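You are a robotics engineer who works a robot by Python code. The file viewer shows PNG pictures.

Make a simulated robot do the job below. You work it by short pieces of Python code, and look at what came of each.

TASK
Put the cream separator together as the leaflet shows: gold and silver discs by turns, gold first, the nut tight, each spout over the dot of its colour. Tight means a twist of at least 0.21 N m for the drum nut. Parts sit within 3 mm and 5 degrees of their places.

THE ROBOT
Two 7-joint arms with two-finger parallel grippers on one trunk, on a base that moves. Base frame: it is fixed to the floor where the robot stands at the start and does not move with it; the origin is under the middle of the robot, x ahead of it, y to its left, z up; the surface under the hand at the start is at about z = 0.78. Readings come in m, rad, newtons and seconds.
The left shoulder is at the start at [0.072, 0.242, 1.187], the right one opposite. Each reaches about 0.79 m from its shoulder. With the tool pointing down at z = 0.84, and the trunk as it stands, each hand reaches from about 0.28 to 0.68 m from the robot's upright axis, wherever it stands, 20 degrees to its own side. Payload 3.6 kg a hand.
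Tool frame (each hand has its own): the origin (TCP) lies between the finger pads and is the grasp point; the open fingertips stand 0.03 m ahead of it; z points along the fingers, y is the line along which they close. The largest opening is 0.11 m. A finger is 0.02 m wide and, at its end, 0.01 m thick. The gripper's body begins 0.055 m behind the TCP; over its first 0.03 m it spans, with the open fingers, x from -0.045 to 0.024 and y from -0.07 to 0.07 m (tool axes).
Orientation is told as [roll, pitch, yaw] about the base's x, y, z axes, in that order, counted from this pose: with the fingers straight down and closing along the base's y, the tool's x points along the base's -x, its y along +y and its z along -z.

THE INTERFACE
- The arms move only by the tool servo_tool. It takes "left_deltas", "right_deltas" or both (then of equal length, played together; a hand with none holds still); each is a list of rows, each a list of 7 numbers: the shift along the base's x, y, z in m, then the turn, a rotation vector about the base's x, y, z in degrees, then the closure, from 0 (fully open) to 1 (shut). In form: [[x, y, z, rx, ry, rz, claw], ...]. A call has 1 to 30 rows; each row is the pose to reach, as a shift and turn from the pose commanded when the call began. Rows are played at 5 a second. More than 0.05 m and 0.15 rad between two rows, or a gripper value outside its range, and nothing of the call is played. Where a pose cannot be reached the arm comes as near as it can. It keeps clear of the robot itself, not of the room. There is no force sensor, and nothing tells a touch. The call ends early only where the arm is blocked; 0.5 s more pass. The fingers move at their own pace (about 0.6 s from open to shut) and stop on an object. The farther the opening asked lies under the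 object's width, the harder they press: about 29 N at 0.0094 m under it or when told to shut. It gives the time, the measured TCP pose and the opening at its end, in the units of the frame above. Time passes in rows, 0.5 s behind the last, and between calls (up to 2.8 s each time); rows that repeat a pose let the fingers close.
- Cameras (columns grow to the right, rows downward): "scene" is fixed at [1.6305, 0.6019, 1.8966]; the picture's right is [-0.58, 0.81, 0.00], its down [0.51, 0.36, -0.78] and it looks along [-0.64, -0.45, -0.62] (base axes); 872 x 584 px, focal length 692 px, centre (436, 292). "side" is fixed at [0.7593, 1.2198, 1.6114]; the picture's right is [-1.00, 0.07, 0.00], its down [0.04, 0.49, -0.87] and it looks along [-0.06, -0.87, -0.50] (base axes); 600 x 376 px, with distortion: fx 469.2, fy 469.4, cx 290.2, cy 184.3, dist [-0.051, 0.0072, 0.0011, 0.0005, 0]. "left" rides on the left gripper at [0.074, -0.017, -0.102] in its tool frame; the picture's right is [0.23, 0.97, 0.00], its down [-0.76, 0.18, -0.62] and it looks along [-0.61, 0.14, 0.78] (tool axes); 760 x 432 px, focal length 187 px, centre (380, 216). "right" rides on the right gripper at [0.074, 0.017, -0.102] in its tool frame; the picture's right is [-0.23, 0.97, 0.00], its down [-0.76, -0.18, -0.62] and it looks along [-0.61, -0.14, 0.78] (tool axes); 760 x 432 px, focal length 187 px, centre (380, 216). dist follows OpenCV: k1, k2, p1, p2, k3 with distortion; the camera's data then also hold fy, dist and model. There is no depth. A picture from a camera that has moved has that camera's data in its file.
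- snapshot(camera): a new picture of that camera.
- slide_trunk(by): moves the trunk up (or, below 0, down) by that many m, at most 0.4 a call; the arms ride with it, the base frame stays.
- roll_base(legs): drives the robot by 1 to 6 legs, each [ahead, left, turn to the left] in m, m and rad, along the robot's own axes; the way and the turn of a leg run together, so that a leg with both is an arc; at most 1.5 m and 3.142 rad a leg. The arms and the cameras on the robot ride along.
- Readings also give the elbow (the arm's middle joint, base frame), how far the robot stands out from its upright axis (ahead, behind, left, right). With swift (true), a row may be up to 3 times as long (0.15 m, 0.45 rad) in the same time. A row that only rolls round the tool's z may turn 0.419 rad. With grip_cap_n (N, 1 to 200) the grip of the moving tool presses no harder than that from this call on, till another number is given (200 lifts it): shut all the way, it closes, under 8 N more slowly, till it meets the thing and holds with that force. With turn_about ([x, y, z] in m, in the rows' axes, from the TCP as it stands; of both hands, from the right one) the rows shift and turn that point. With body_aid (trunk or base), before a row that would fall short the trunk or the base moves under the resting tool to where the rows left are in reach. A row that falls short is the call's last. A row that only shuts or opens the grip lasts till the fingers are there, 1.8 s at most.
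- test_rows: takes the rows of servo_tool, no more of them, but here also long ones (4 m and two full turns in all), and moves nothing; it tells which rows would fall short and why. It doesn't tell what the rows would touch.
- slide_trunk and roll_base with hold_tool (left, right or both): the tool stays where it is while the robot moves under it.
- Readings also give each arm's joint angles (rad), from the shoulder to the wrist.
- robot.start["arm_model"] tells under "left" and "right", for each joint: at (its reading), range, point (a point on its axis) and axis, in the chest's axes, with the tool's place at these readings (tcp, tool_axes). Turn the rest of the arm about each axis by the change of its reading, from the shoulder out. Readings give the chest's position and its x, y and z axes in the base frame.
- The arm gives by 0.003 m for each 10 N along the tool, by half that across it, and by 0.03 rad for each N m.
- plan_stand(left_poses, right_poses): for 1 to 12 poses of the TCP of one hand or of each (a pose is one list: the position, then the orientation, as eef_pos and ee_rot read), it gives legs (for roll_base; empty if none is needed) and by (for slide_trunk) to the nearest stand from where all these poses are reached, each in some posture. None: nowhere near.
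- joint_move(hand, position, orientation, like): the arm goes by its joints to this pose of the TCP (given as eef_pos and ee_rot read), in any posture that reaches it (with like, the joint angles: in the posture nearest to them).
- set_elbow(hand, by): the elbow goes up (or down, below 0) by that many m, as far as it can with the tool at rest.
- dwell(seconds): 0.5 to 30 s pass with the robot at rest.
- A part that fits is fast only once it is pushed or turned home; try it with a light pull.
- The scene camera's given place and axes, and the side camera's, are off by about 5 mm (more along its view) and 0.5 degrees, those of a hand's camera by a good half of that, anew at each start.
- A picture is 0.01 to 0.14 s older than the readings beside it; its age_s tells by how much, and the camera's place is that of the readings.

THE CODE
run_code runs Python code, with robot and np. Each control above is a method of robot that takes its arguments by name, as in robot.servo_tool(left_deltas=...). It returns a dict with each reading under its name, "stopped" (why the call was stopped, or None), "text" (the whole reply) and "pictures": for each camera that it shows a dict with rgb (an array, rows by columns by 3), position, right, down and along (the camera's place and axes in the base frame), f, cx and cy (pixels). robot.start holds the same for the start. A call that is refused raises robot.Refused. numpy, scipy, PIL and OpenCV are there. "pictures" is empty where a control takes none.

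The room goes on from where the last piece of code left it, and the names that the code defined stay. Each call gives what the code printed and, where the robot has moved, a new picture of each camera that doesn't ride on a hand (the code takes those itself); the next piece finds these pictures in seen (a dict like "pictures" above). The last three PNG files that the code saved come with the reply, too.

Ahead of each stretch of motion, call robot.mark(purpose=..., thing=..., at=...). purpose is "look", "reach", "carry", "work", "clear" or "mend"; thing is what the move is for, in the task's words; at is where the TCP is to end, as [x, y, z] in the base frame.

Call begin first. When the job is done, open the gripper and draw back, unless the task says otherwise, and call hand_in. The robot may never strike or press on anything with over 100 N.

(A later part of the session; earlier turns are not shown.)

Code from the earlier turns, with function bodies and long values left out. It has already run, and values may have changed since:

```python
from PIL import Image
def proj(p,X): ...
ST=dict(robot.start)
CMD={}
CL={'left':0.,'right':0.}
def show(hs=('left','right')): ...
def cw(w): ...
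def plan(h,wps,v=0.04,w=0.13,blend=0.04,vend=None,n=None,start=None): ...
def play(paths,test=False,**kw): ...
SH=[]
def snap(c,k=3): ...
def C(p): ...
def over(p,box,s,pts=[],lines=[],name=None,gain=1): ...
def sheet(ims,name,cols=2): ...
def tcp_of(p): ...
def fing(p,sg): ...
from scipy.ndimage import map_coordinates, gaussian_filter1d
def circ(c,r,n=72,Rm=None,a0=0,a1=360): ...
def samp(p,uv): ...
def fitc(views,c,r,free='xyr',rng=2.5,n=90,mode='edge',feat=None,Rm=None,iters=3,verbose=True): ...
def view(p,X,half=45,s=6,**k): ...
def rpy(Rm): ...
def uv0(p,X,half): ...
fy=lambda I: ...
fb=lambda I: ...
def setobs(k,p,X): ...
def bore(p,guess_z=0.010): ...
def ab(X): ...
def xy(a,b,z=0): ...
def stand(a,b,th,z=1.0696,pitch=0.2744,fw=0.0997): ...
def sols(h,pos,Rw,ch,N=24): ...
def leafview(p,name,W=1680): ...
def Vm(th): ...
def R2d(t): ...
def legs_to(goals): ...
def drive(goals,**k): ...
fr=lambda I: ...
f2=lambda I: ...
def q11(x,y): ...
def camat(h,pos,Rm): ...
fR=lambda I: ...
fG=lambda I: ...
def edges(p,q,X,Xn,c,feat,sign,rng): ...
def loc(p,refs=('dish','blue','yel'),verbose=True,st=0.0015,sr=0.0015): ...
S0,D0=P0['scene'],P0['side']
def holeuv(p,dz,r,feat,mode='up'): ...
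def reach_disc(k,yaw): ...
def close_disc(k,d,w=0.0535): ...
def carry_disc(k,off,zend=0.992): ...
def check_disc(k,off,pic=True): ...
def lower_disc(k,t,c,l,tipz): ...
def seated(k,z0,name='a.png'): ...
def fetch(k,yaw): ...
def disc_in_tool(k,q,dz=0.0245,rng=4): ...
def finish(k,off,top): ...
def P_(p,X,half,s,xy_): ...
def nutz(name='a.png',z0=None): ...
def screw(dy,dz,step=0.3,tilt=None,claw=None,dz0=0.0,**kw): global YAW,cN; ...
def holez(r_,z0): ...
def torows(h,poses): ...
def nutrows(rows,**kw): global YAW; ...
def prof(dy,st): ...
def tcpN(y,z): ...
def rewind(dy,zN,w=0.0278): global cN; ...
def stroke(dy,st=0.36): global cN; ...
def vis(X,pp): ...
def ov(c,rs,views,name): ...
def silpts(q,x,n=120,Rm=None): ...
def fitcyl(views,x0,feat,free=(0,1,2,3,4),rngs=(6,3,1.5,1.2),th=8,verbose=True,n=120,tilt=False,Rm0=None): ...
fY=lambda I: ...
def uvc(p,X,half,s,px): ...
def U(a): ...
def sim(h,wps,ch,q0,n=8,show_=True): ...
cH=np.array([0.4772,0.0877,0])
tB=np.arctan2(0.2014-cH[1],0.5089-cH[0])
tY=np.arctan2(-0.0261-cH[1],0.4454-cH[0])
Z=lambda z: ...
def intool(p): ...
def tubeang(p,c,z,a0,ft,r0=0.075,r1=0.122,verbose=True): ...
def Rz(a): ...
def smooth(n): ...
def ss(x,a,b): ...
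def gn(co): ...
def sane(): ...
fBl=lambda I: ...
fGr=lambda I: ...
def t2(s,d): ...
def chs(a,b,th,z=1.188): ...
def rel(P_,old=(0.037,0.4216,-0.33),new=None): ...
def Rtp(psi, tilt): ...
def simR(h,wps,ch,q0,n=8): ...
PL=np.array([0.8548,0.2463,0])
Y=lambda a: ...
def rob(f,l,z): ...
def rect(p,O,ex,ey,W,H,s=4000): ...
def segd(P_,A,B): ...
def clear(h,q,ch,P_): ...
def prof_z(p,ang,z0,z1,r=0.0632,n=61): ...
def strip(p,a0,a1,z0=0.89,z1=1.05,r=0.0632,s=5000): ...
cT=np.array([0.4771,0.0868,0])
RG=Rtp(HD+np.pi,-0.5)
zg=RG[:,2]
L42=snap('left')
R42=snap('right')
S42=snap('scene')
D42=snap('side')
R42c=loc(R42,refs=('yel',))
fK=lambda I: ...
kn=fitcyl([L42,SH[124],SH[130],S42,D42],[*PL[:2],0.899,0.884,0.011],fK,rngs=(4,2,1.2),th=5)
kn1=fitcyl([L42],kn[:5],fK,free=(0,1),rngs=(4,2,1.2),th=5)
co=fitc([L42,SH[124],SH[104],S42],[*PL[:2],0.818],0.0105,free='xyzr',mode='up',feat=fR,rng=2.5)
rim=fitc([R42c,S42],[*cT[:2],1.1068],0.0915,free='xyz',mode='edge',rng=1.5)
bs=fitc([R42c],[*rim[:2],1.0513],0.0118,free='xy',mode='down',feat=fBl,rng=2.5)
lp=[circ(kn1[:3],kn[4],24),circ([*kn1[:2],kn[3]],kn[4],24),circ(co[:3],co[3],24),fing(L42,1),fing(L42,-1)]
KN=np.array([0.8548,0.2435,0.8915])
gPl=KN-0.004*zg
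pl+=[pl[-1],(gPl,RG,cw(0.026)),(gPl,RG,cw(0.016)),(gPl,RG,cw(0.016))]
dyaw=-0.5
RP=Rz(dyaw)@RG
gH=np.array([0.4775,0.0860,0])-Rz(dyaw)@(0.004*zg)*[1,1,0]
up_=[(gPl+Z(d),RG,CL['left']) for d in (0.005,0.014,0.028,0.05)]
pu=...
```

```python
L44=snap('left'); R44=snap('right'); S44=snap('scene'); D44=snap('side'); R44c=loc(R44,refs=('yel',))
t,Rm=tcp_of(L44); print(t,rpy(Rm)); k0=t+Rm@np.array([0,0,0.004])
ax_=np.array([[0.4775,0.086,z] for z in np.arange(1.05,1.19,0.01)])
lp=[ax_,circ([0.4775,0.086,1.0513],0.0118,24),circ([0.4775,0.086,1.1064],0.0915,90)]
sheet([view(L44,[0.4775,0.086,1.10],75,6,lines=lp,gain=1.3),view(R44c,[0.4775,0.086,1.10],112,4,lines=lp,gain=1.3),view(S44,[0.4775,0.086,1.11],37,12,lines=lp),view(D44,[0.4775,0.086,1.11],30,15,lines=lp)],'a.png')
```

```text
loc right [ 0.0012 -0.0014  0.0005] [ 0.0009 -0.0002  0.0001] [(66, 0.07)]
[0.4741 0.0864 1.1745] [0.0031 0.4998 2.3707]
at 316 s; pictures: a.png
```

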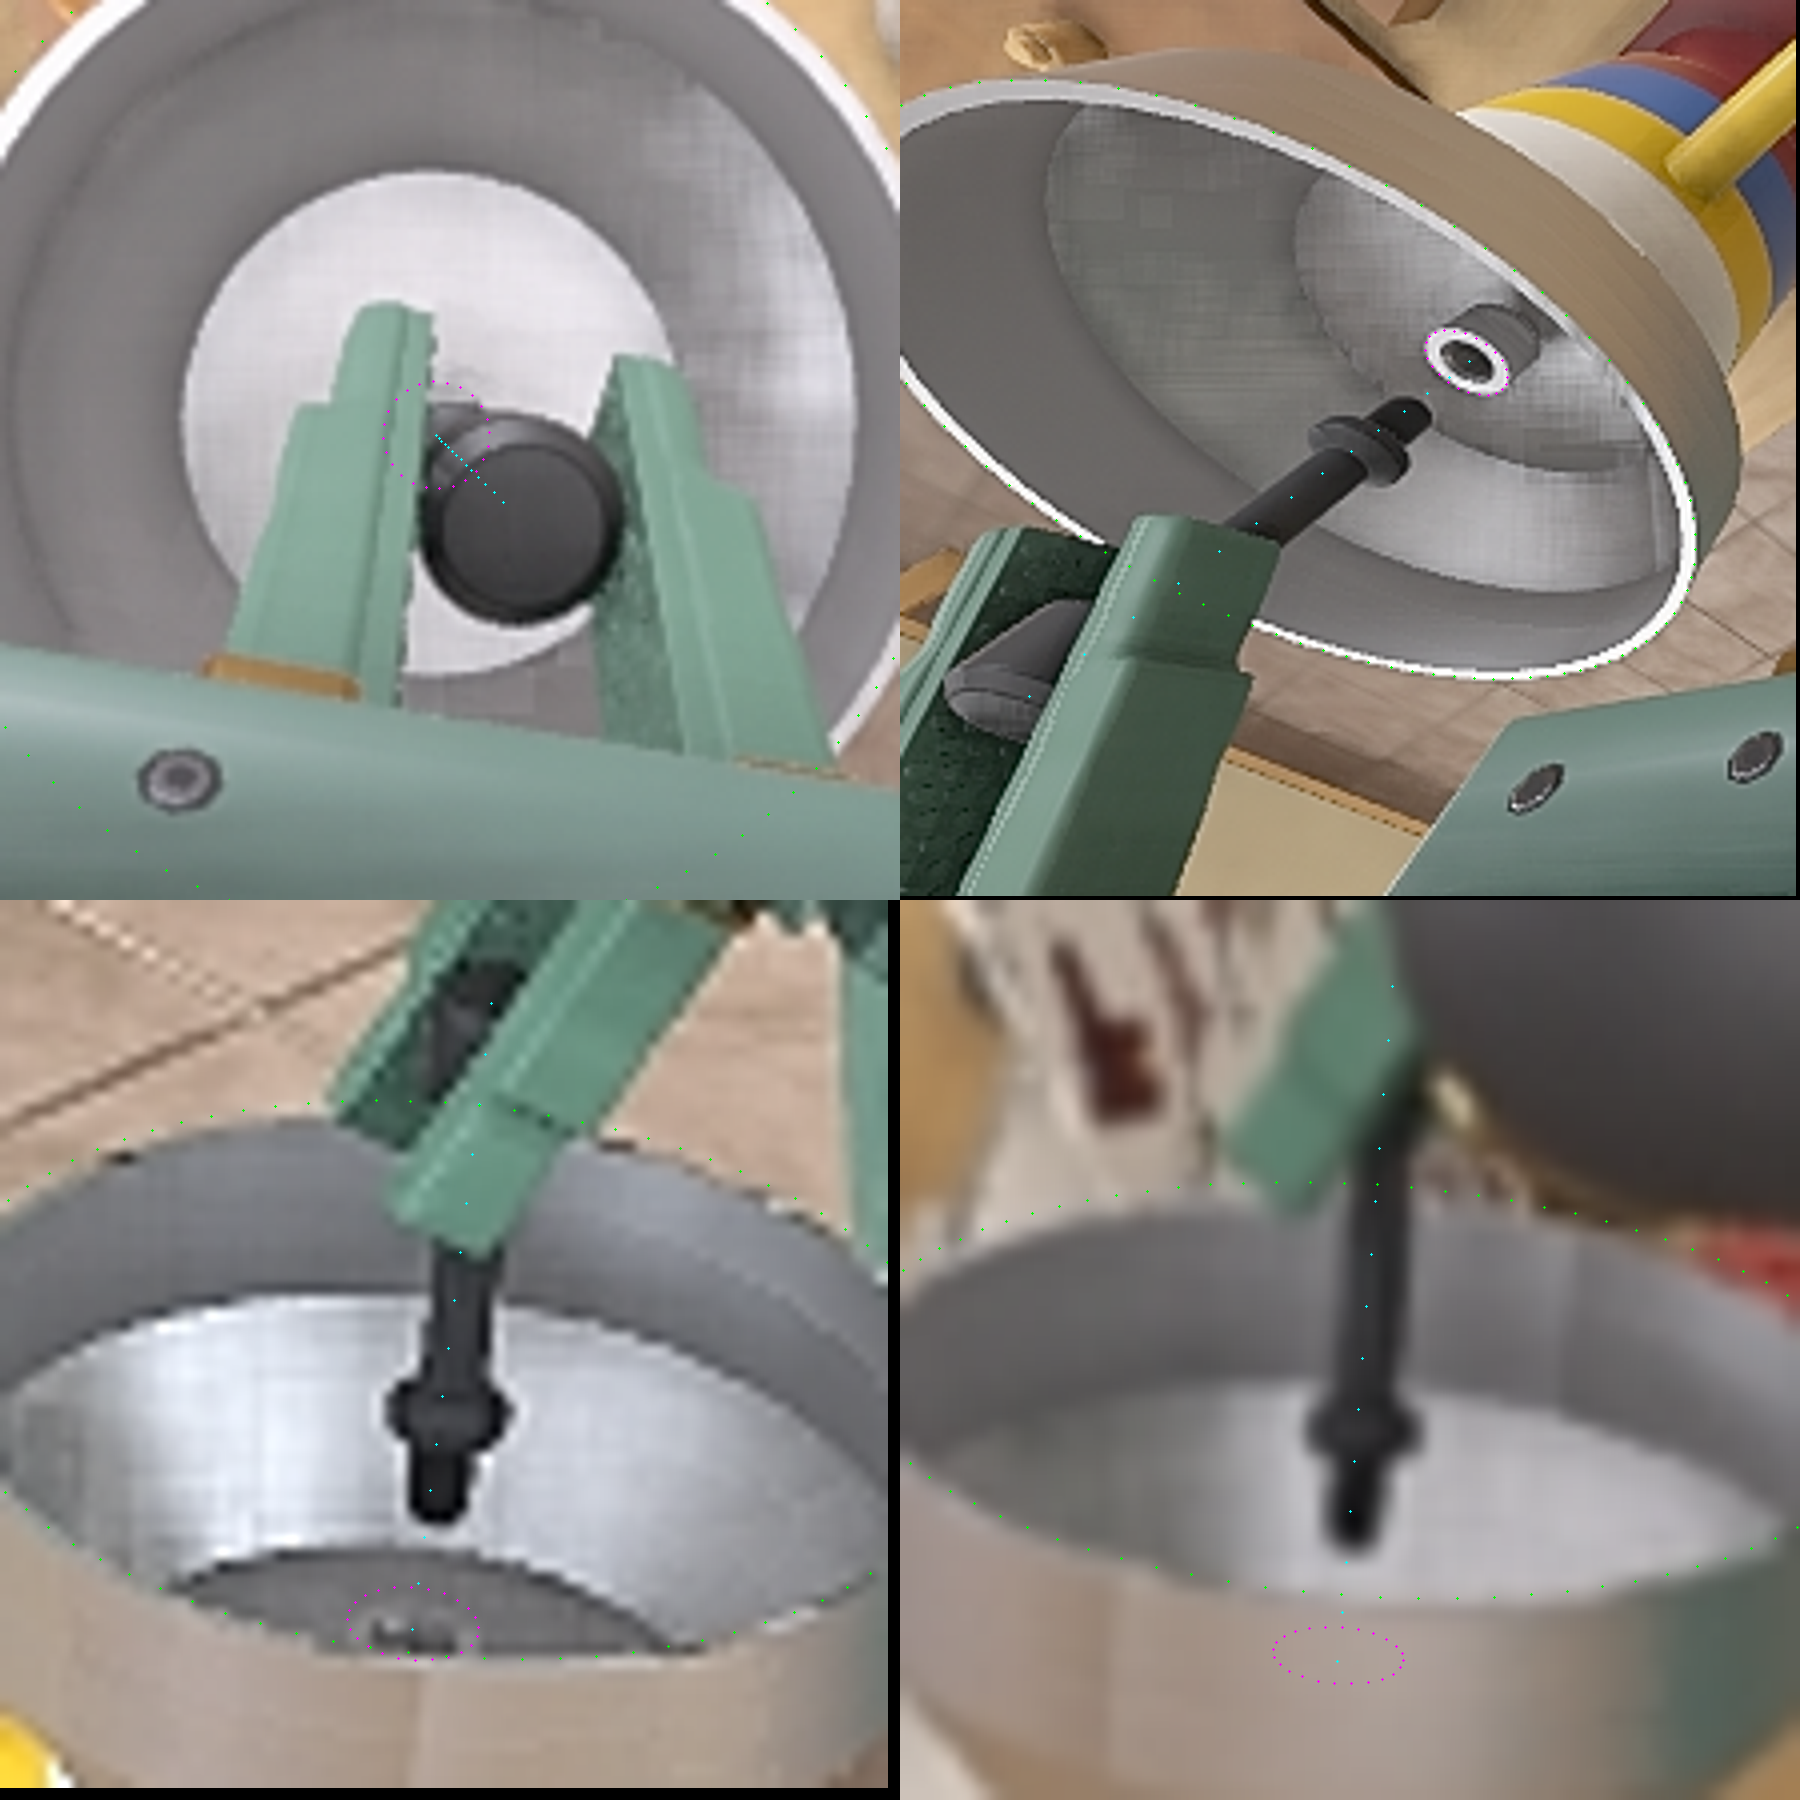

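```python
def lateral(p,c,zs,rr=0.012):
    q=C(p); d=(np.r_[c[:2],0]-q['position'])*[1,1,0]; d/=np.linalg.norm(d); l=np.array([-d[1],d[0],0]); out=[]
    for z in zs:
        s=np.arange(-rr,rr,0.00005); X=np.r_[c[:2],z]+s[:,None]*l; I=samp(p,proj(q,X)[None])[0].mean(-1)
        pxm=np.linalg.norm(np.diff(proj(q,X[[0,-1]]),axis=0))/(2*rr)
        g=gaussian_filter1d(I,max(2,0.35/pxm/0.00005),order=1,mode='nearest'); a,b=s[g.argmin()],s[g.argmax()]
        out.append((z,(a+b)/2*1e3,(b-a)*1e3))
    return l,np.array(out)
fl0=fitc([R44c,L44],[0.4775,0.086,1.0315],0.055,free='zr',mode='down',feat=fBl,rng=4)
for p,zs in ((R44c,[1.083,1.085,1.087,1.112,1.117,1.122]),(S44,[1.082,1.085,1.088,1.112,1.117,1.122]),(D44,[1.082,1.085,1.088,1.112,1.117,1.122])):
    kc=fitc([p],[0.4775,0.086,1.0686],0.088,free='xy',mode='edge',rng=1.5)
    l,o=lateral(p,[0.4775,0.086],zs); print(p['name'],'lateral dir',l.round(2),'knee centre lateral',((kc[:2]-[0.4775,0.086])@l[:2]*1e3).round(2)); print(o.round(3).T)
bs=fitc([R44c],[0.4775,0.086,1.0513],0.0118,free='xy',mode='down',feat=fBl,rng=2); ho=fitc([R44c],bs[:3],0.0075,free='xyr',mode='up',feat=fBl,rng=2)
print('left cam:')
a=fitc([L44],[0.4775,0.086,1.1064],0.0915,free='xyz',mode='down',feat=fBl,rng=3); b=fitc([L44],fl0[:3],fl0[3],free='xyr',mode='down',feat=fBl,rng=3)
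kk=fitcyl([L44],[*k0[:2],k0[2]+0.007,k0[2]-0.007,0.012],fK,free=(0,1),rngs=(3,1.5),th=5)
```

```text
circle [0.4775 0.086  1.0338 0.0581] n 97 mad px 0.52
circle [0.4775 0.0856 1.0686 0.088 ] n 63 mad px 0.24
right lateral dir [-0.94  0.33  0.  ] knee centre lateral -0.16
[[ 1.083  1.085  1.087  1.112  1.117  1.122]
 [ 1.2    1.275  1.35   1.4    1.4    1.425]
 [11.4   11.45  11.5   11.5   11.3   11.45 ]]
circle [0.4814 0.088  1.0686 0.088 ] n 69 mad px 0.37
scene lateral dir [ 0.41 -0.91  0.  ] knee centre lateral -0.27
[[ 1.082  1.085  1.088  1.112  1.117  1.122]
 [-1.35  -1.675 -1.425 -1.3   -1.625 -1.125]
 [11.    12.15  12.25  12.4   10.75  10.65 ]]
circle [0.4776 0.0946 1.0686 0.088 ] n 70 mad px 0.38
side lateral dir [ 0.97 -0.24  0.  ] knee centre lateral -1.98
[[ 1.082  1.085  1.088  1.112  1.117  1.122]
 [-0.675 -1.2   -1.3   -0.9   -1.175 -1.425]
 [10.75  10.6   10.3   11.5   11.65  11.35 ]]
circle [0.4774 0.0851 1.0513 0.0118] n 90 mad px 0.12
circle [0.4775 0.0853 1.0513 0.0077] n 90 mad px 0.12
left cam:
circle [0.4761 0.0852 1.106  0.0915] n 59 mad px 0.12
circle [0.4763 0.085  1.0338 0.0592] n 64 mad px 0.11
cyl [0.4741 0.0855 1.178  1.164  0.012  0.     0.    ] [(121, 0.12)]
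at 316 s; pictures: none, as the robot has not moved
```

```python
sane(); p0,Ro=CMD['left']; p0=p0+np.array([0.0014,-0.0006,0])
pl=[(p0-Z(d),Ro,CL['left']) for d in (0.005,0.013,0.021,0.027,0.031)]
robot.mark(purpose='carry',thing='black plug',at=[float(x) for x in pl[-1][0]]); play({'left':pl}); show(['left'])
```

```text
left [0.4761, 0.0866, 1.1432] [0.0, 0.498, 2.369] w 0.023 err mm [-1.4 -0.1 -0.8] q [2.089, 0.297, -1.51, 2.079, 1.998, -1.689, -1.297]
at 317 s; pictures: scene, side
```

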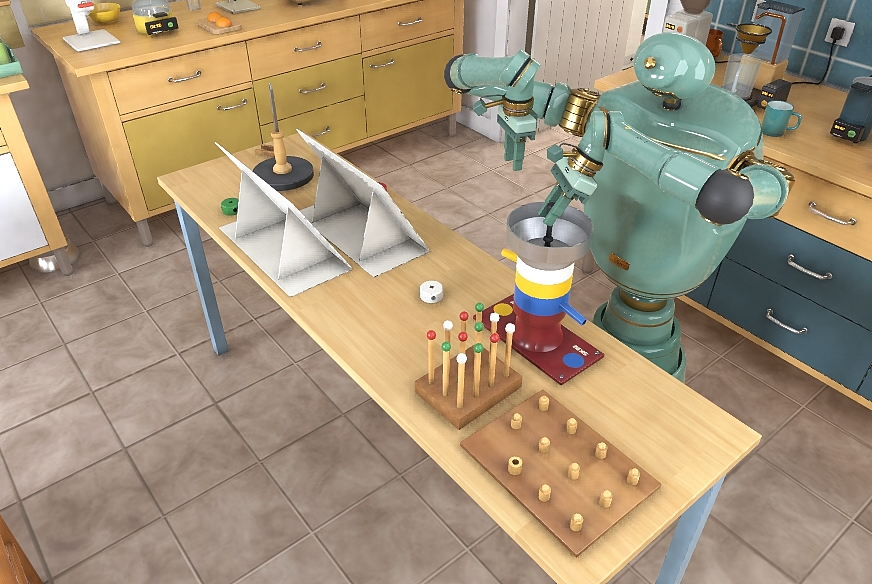

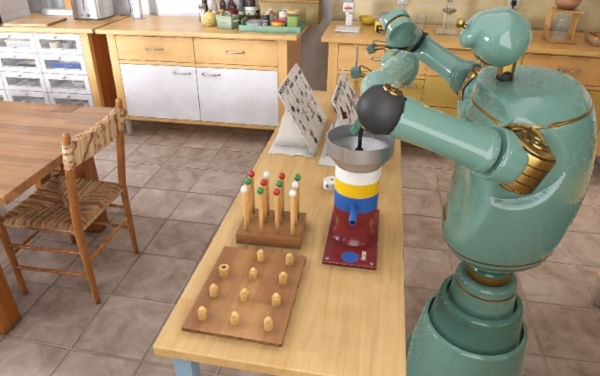

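```python
L45=snap('left'); R45=snap('right'); R45c=loc(R45,refs=('yel',)); print(tcp_of(L45)[0],CMD['left'][0])
l,o=lateral(R45c,[0.4775,0.0853],[1.085,1.09,1.095,1.10]); print(o.round(3).T)
cl=fitc([R45c],[0.4775,0.0853,1.0675],0.0106,free='z',mode='edge',rng=2.5)
lp=[circ([0.4775,0.0853,1.0513],0.0118,30),circ(cl[:3],cl[3],30),circ(cl[:3]-Z(0.004),cl[3],30)]
sheet([view(R45c,[0.4775,0.086,1.06],30,15,lines=lp,gain=1.4),view(R44c,[0.4775,0.086,1.085],30,15,gain=1.6)],'a.png')
```

```text
loc right [ 0.0013 -0.0013  0.0005] [ 0.0008 -0.0002  0.0001] [(66, 0.07)]
[0.4761 0.0869 1.1429] [0.4775 0.0867 1.144 ]
[[ 1.085  1.09   1.095  1.1  ]
 [-0.15  -0.175 -0.125  0.05 ]
 [11.5   11.35  11.45  11.9  ]]
circle [0.4775 0.0853 1.0663 0.0106] n 62 mad px 0.36
at 317 s; pictures: a.png
```

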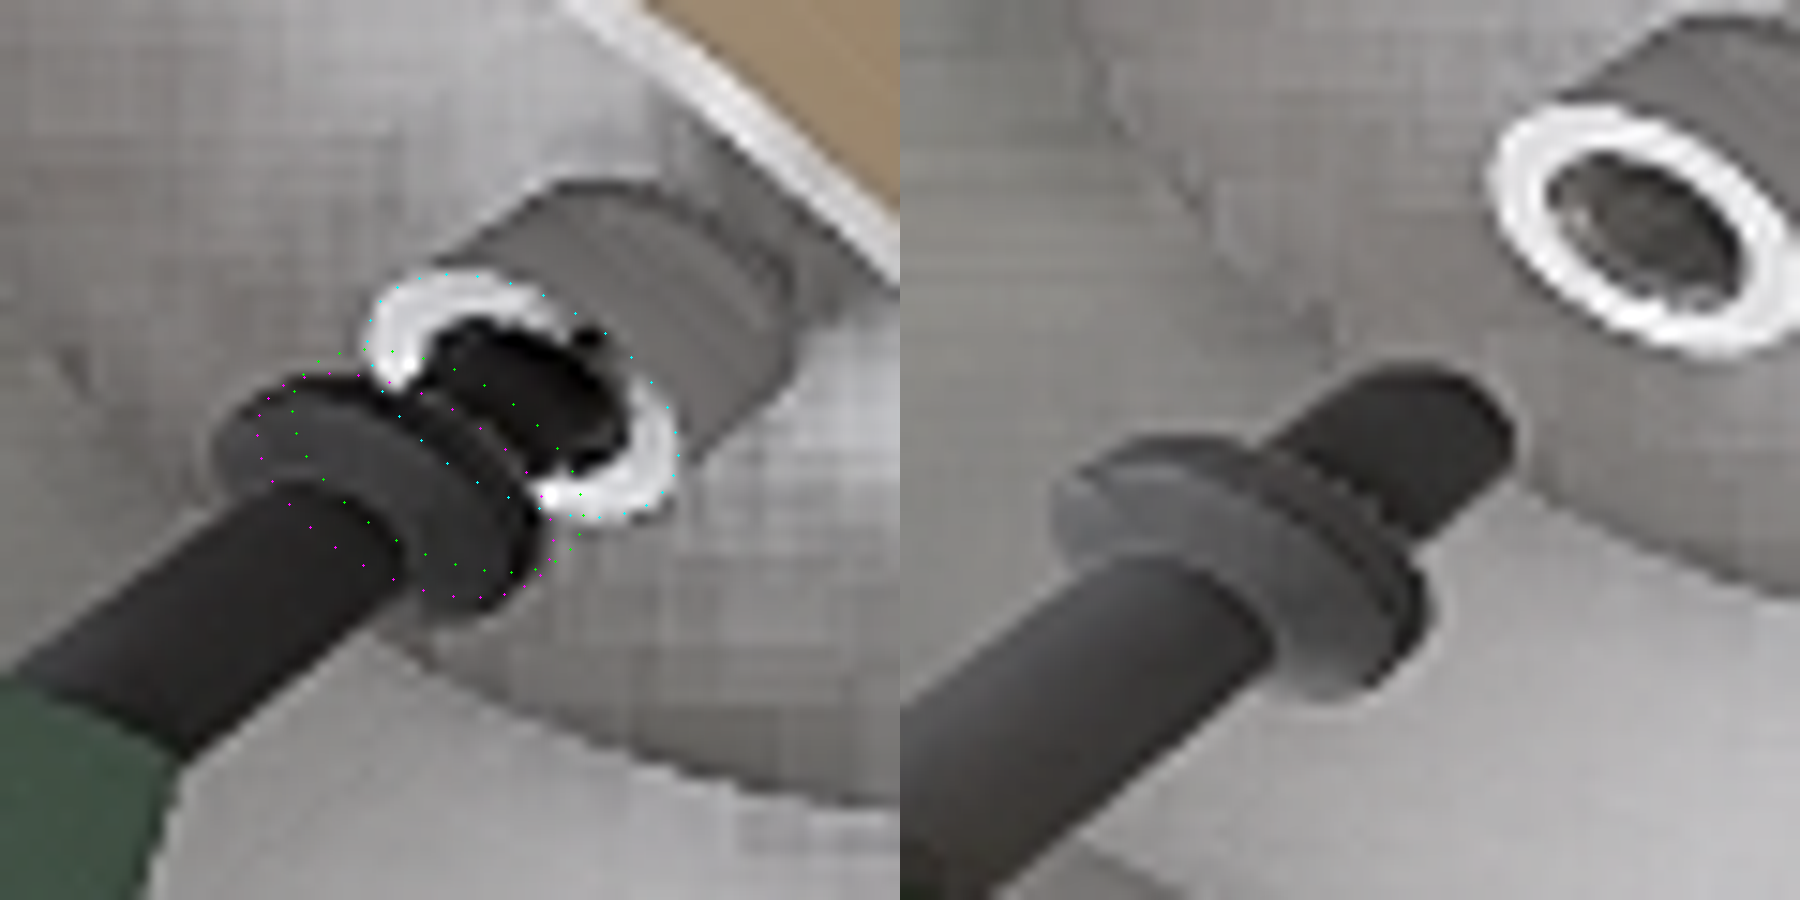

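```python
sane(); p0,Ro=CMD['left']; p0=p0.copy()
pl=[(p0-Z(d),Ro,CL['left']) for d in (0.004,0.009,0.013,0.0155)]
robot.mark(purpose='work',thing='black plug',at=[float(x) for x in pl[-1][0]]); play({'left':pl}); show(['left'])
```

```text
left [0.4765, 0.0883, 1.1286] [0.0, 0.498, 2.369] w 0.023 err mm [-1.   1.6  0.1] q [2.058, 0.297, -1.529, 2.1, 1.95, -1.677, -1.281]
at 319 s; pictures: scene, side
```

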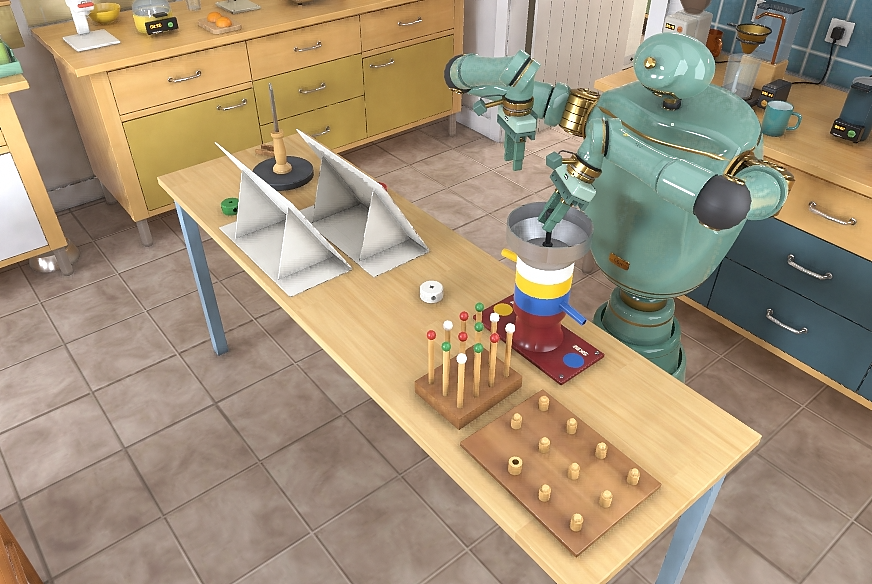

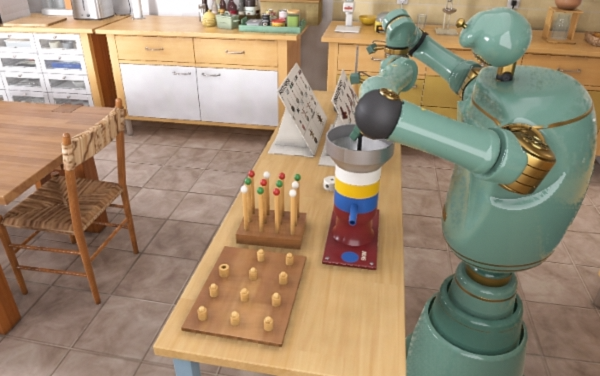

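```python
L46=snap('left'); R46=snap('right'); R46c=loc(R46,refs=('yel',)); print(tcp_of(L46)[0],CMD['left'][0])
lp=[circ([0.4775,0.0853,1.0513],0.0118,30),circ([0.4775,0.0853,1.0513],0.0106,30),circ([0.4775,0.0853,1.0553],0.0106,30)]
sheet([view(R46c,[0.4775,0.086,1.055],30,15,lines=lp,gain=1.4),view(R46c,[0.4775,0.086,1.055],30,15,gain=1.6),view(L45,[0.4775,0.086,1.13],50,9),view(L46,[0.4775,0.086,1.115],50,9)],'a.png')
```

```text
loc right [ 0.0012 -0.0014  0.0005] [ 0.0008 -0.0002  0.0001] [(66, 0.07)]
[0.4766 0.0868 1.1293] [0.4775 0.0867 1.1285]
at 319 s; pictures: a.png
```

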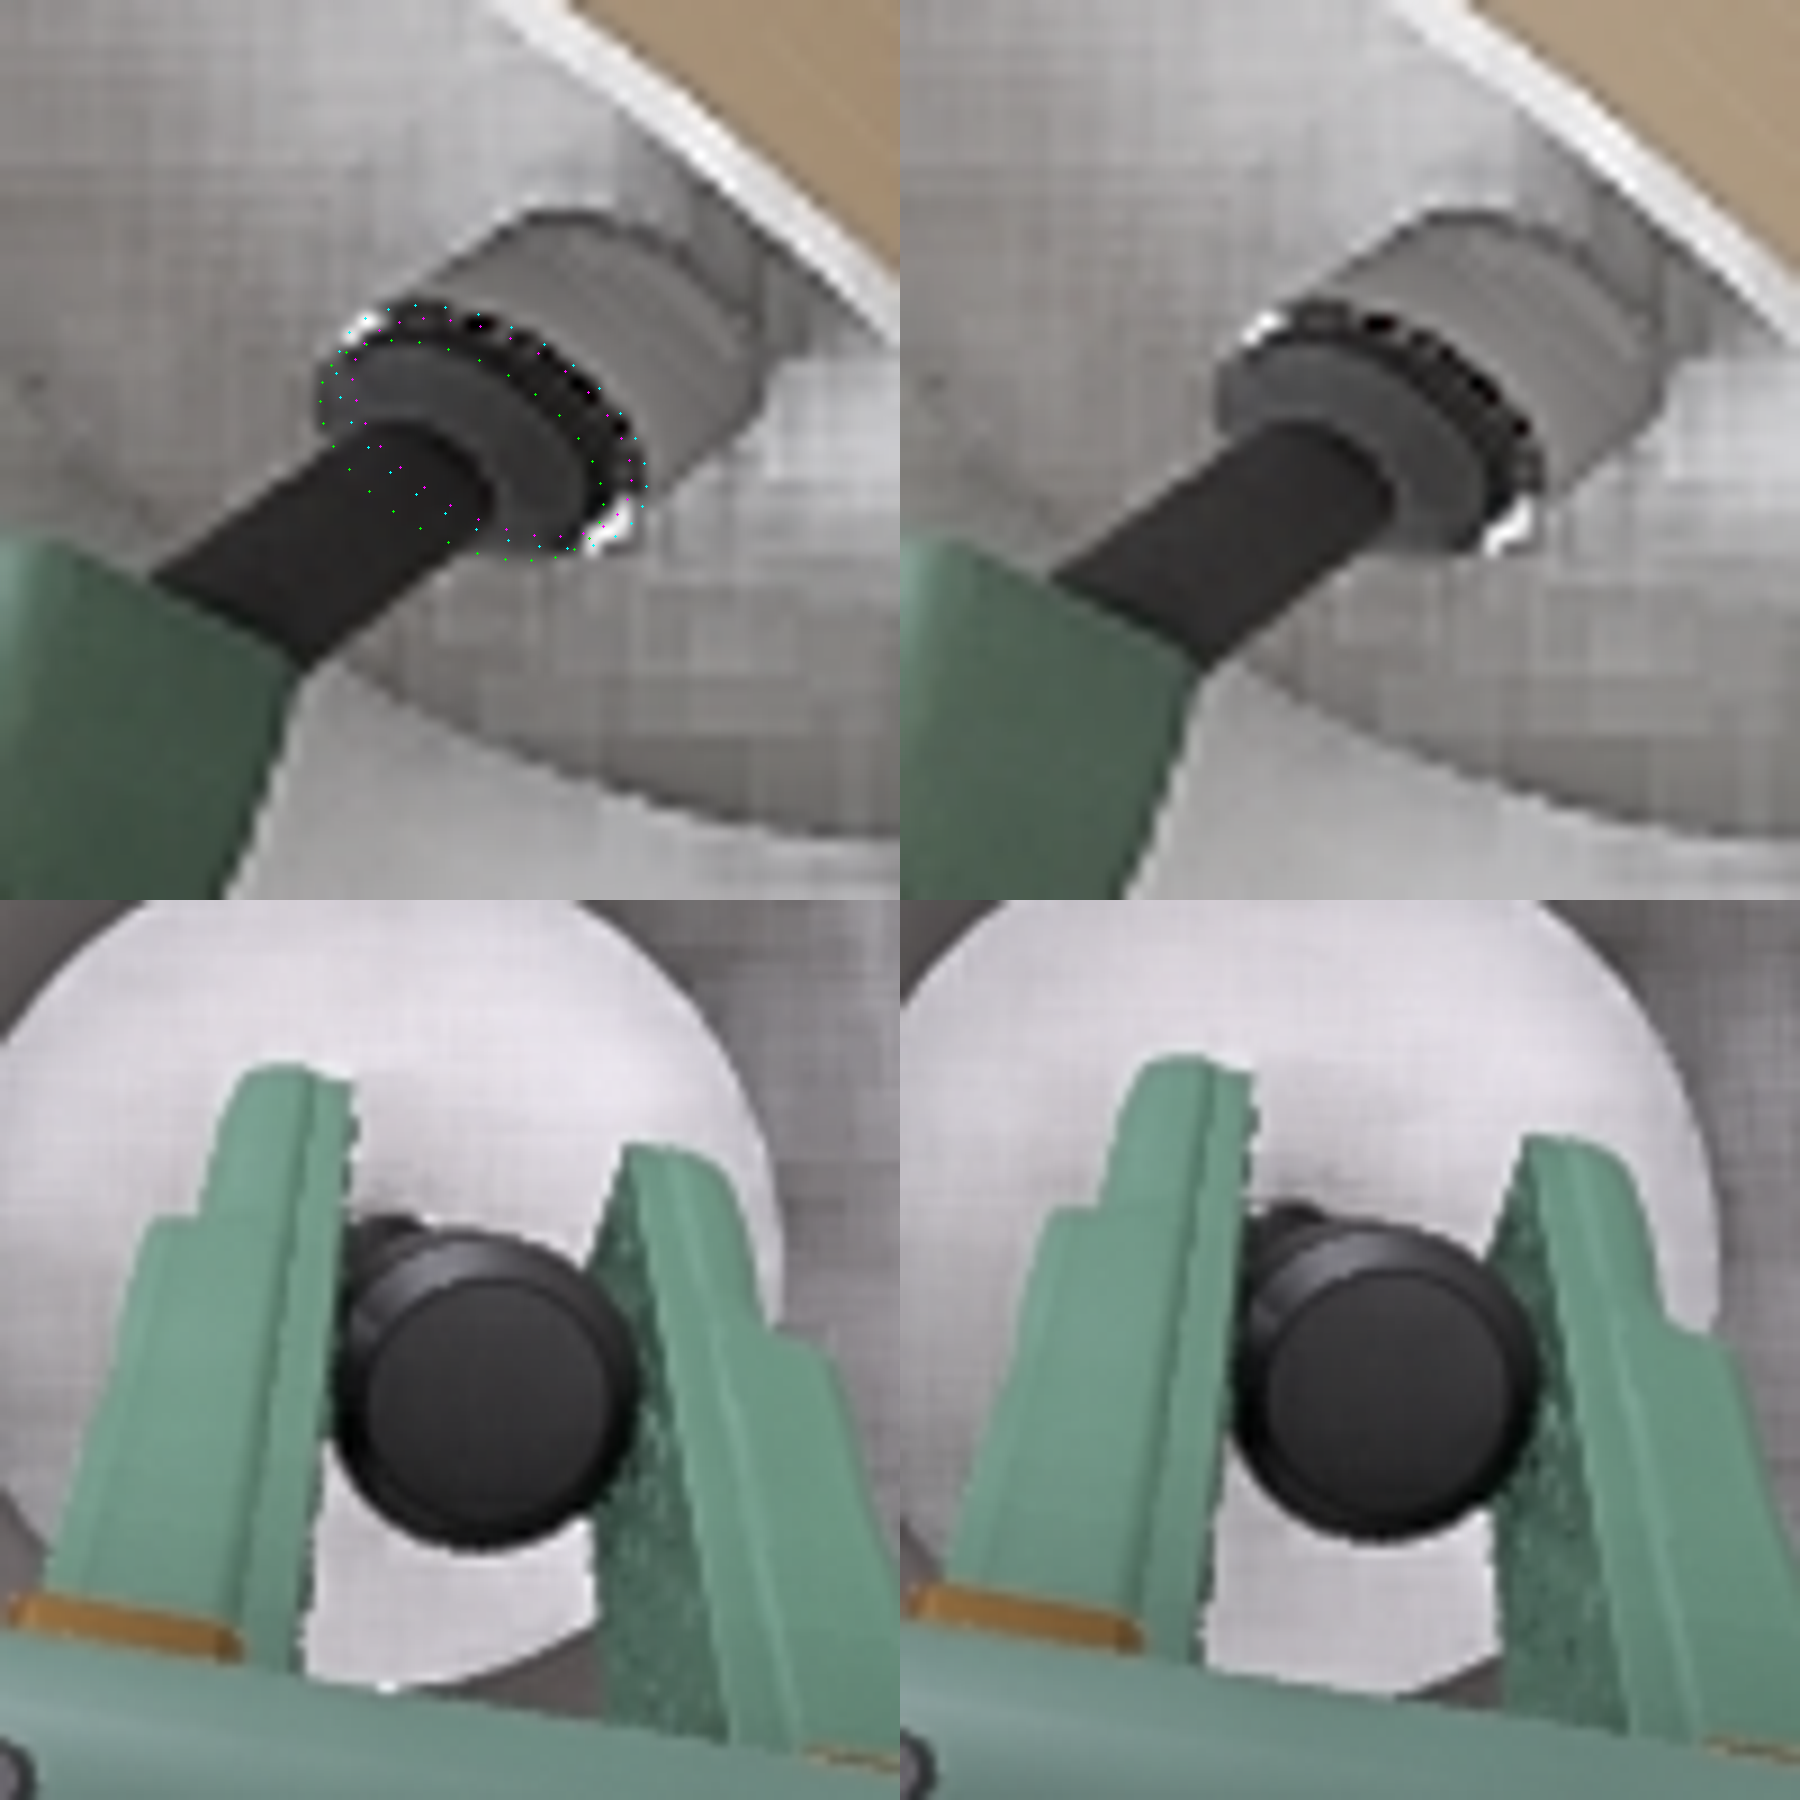

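```python
sane(); p0,Ro=CMD['left']; p0=p0.copy(); zt=Ro[:,2]
pl=[(p0,Ro,cw(0.032)),(p0,Ro,cw(0.05))]+plan('left',[(p0-0.075*zt,None,cw(0.06)),(xy(0.36,0.44,1.21),None,cw(0.09))],start=(p0,Ro,cw(0.05)),blend=0.025,v=0.035)
pr=[(CMD['right'][0],CMD['right'][1],CL['right']+(cw(0.09)-CL['right'])*f) for f in smooth(len(pl))]
for x in pl: print(ab(x[0]).round(3),x[0][2].round(3))
assert play({'left':pl,'right':pr},test=True)
robot.mark(purpose='clear',thing='black plug',at=[float(x) for x in pl[-1][0]]); play({'left':pl,'right':pr}); show()
```

```text
[0.437 0.212] 1.128
[0.437 0.212] 1.128
[0.43  0.216] 1.142
[0.417 0.223] 1.169
[0.403 0.241] 1.193
[0.396 0.273] 1.198
[0.388 0.307] 1.2
[0.381 0.34 ] 1.203
[0.374 0.373] 1.205
[0.367 0.407] 1.208
[0.362 0.429] 1.209
[0.36 0.44] 1.21
test: every row is in reach
left [0.4653, 0.3267, 1.2097] [-0.003, 0.504, 2.362] w 0.0895 err mm [ 0.3 -0.2 -0.3] q [2.26, 1.145, -1.274, 2.473, 2.55, -1.874, -1.625]
right [0.3496, -0.0813, 1.1712] [-0.001, -0.004, 2.501] w 0.0901 err mm [-1.4 -0.3  1.2] q [2.021, 0.986, -1.253, 2.283, -1.939, 2.382, 0.878]
at 322 s; pictures: scene, side
```

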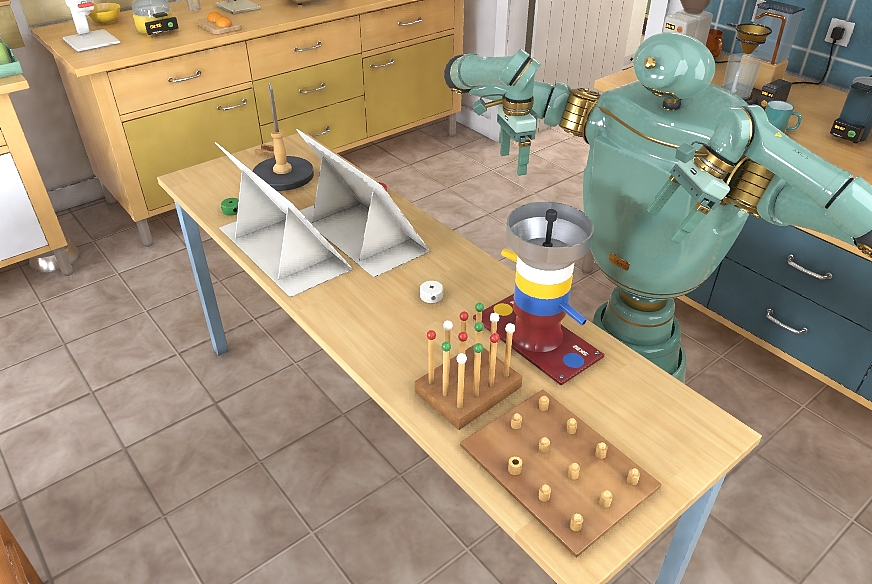

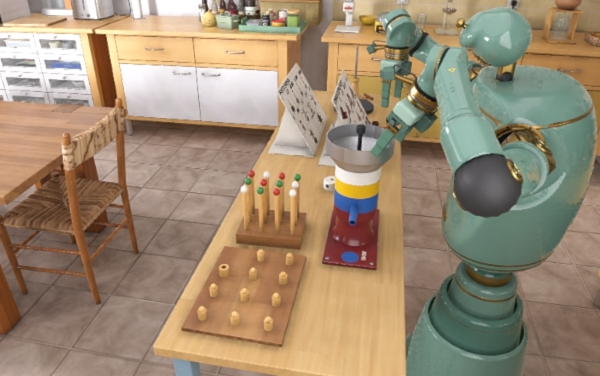

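```python
L47=snap('left'); R47=snap('right'); S47=snap('scene'); D47=snap('side'); R47c=loc(R47,refs=('yel',))
try: L47c=loc(L47,refs=('blue',))
except Exception as e: L47c=L47; print(e)
for p in (R47c,L47c,S47,D47):
    l,o=lateral(p,[0.4775,0.0856],[1.07,1.08,1.09,1.10]); print(p['name'],l.round(2),o[:,1].round(2),o[:,2].round(1))
fitcyl([R47c,L47c,S47,D47],[0.4775,0.086,1.134,1.12,0.012],fK,free=(0,1,2,3),rngs=(3,1.5),th=5)
fitc([R47c,L47c],[0.4775,0.086,1.1064],0.0915,free='xyz',mode='down',feat=fBl,rng=2)
print('targets',np.degrees([tB,tY]).round(1))
for p in (S47,D47,L47c): tubeang(p,cH[:2],0.9015+0.014,tB,fb)
for p in (R47c,): tubeang(p,cH[:2],0.9495+0.014,tY,fY,r0=0.085)
sheet([over(R47c,(60,50,400,320),2),view(L47c,[0.4775,0.086,1.02],135,2),view(S47,[0.4775,0.086,0.98],90,4),view(D47,[0.4775,0.086,0.98],80,4)],'a.png')
d=np.abs(S47['rgb'].astype(int)-S0['rgb'].astype(int)).max(-1); im=np.array(S47['rgb']); im[d>55]=(255,0,255)
sheet([Image.fromarray(S0['rgb']),Image.fromarray(im)],'b.png')
```

```text
loc right [ 0.0015 -0.0014  0.0009] [ 0.0009 -0.0004  0.    ] [(66, 0.08)]
loc left [0.0004 0.0006 0.0002] [ 0.     -0.0004 -0.0001] [(61, 0.06)]
right [-0.94  0.33  0.  ] [-0.28 -0.33 -0.35 -0.33] [11.6 11.4 11.5 11.4]
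left [ 1.   -0.04  0.  ] [0.75 0.87 0.85 0.87] [11.3 11.3 11.3 11.1]
scene [ 0.41 -0.91  0.  ] [-0.68 -0.73 -0.7  -0.8 ] [10.8 11.8 10.7 12.3]
side [ 0.97 -0.24  0.  ] [1.17 0.47 0.77 1.2 ] [10.4 10.1 10.2 10.1]
cyl [0.4786 0.087  1.1341 1.1183 0.012  0.     0.    ] [(100, 0.27), (111, 0.33), (109, 0.19), (111, 0.2)]
circle [0.478  0.0864 1.1057 0.0915] n 147 mad px 0.36
targets [  74.4 -105.6]
scene tube 73.01 n 12 sd 0.23 w 8.375
side tube 74.43 n 12 sd 0.61 w 7.125
left tube 74.18 n 12 sd 0.11 w 9.4375
right tube -105.84 n 10 sd 0.74 w 11.25
at 322 s; pictures: a.png, b.png
```

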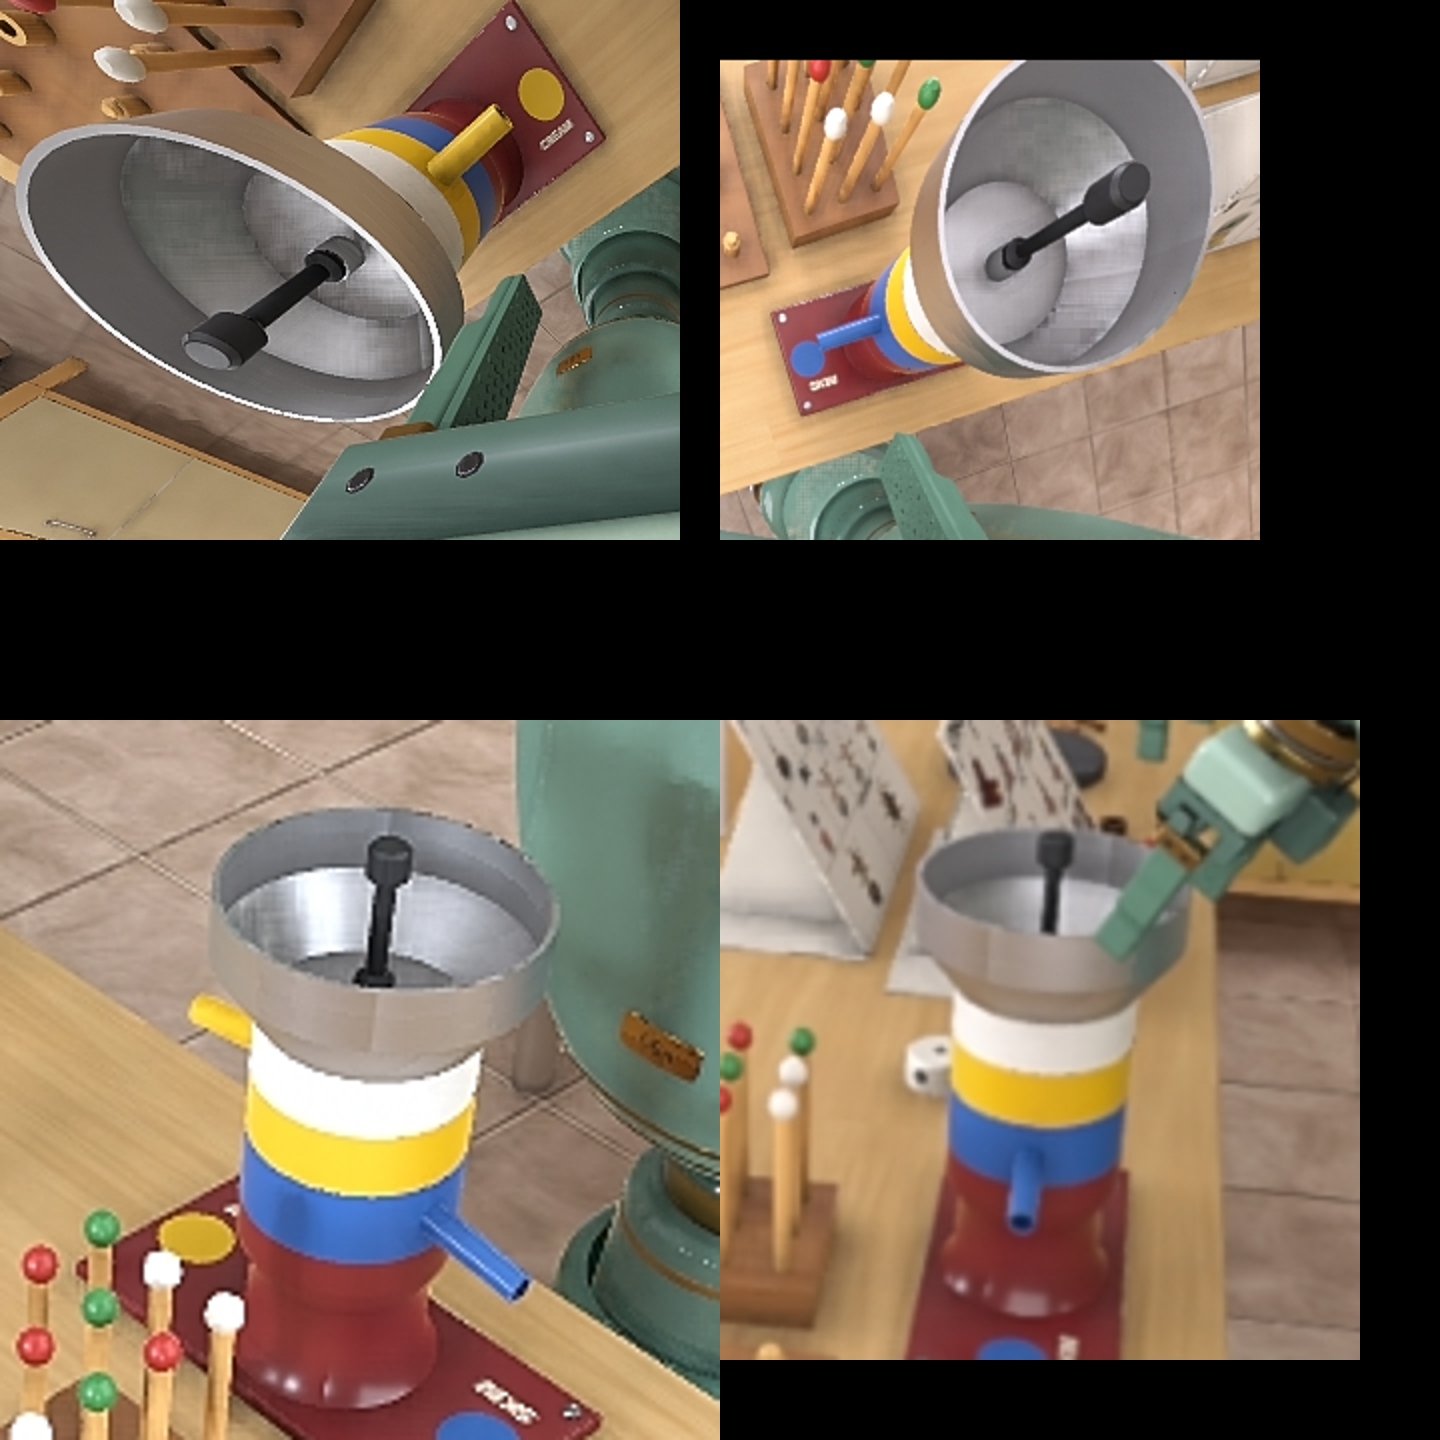

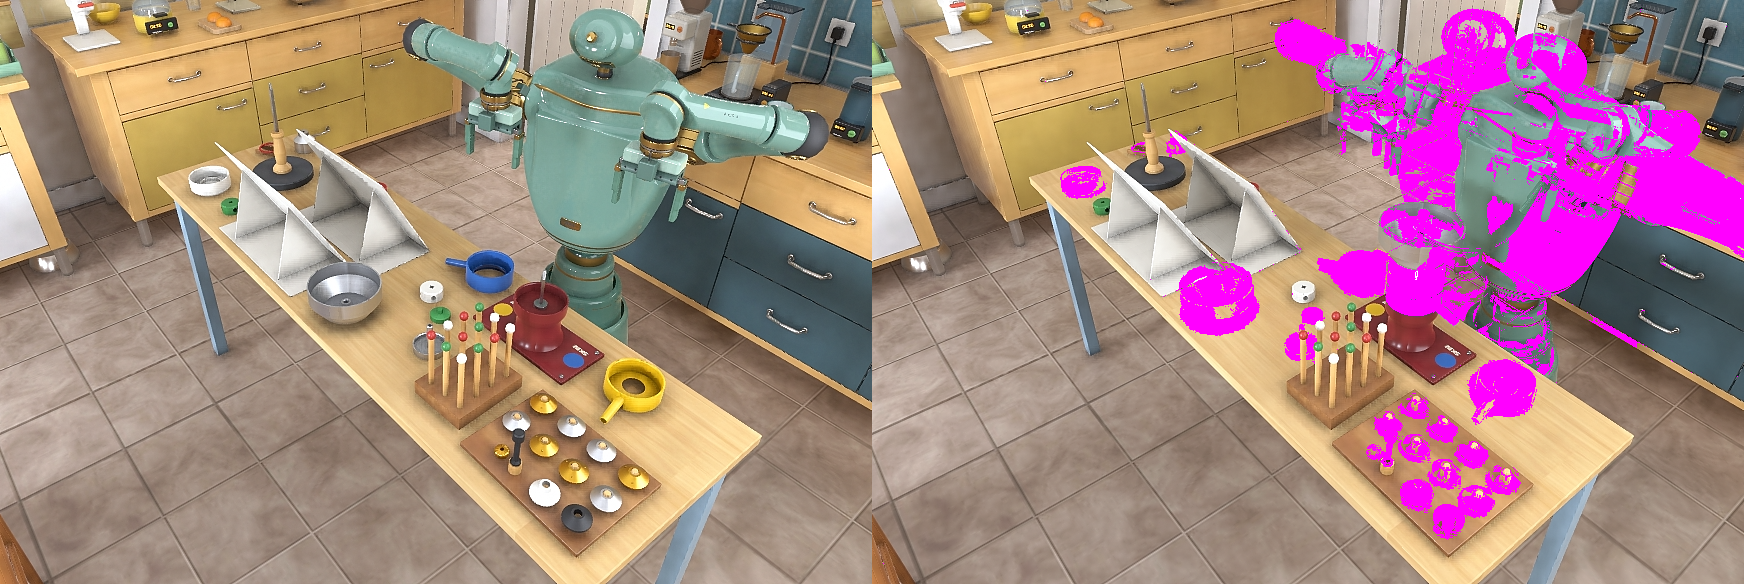

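Request:
hand_in()

```text
Handed in.
```

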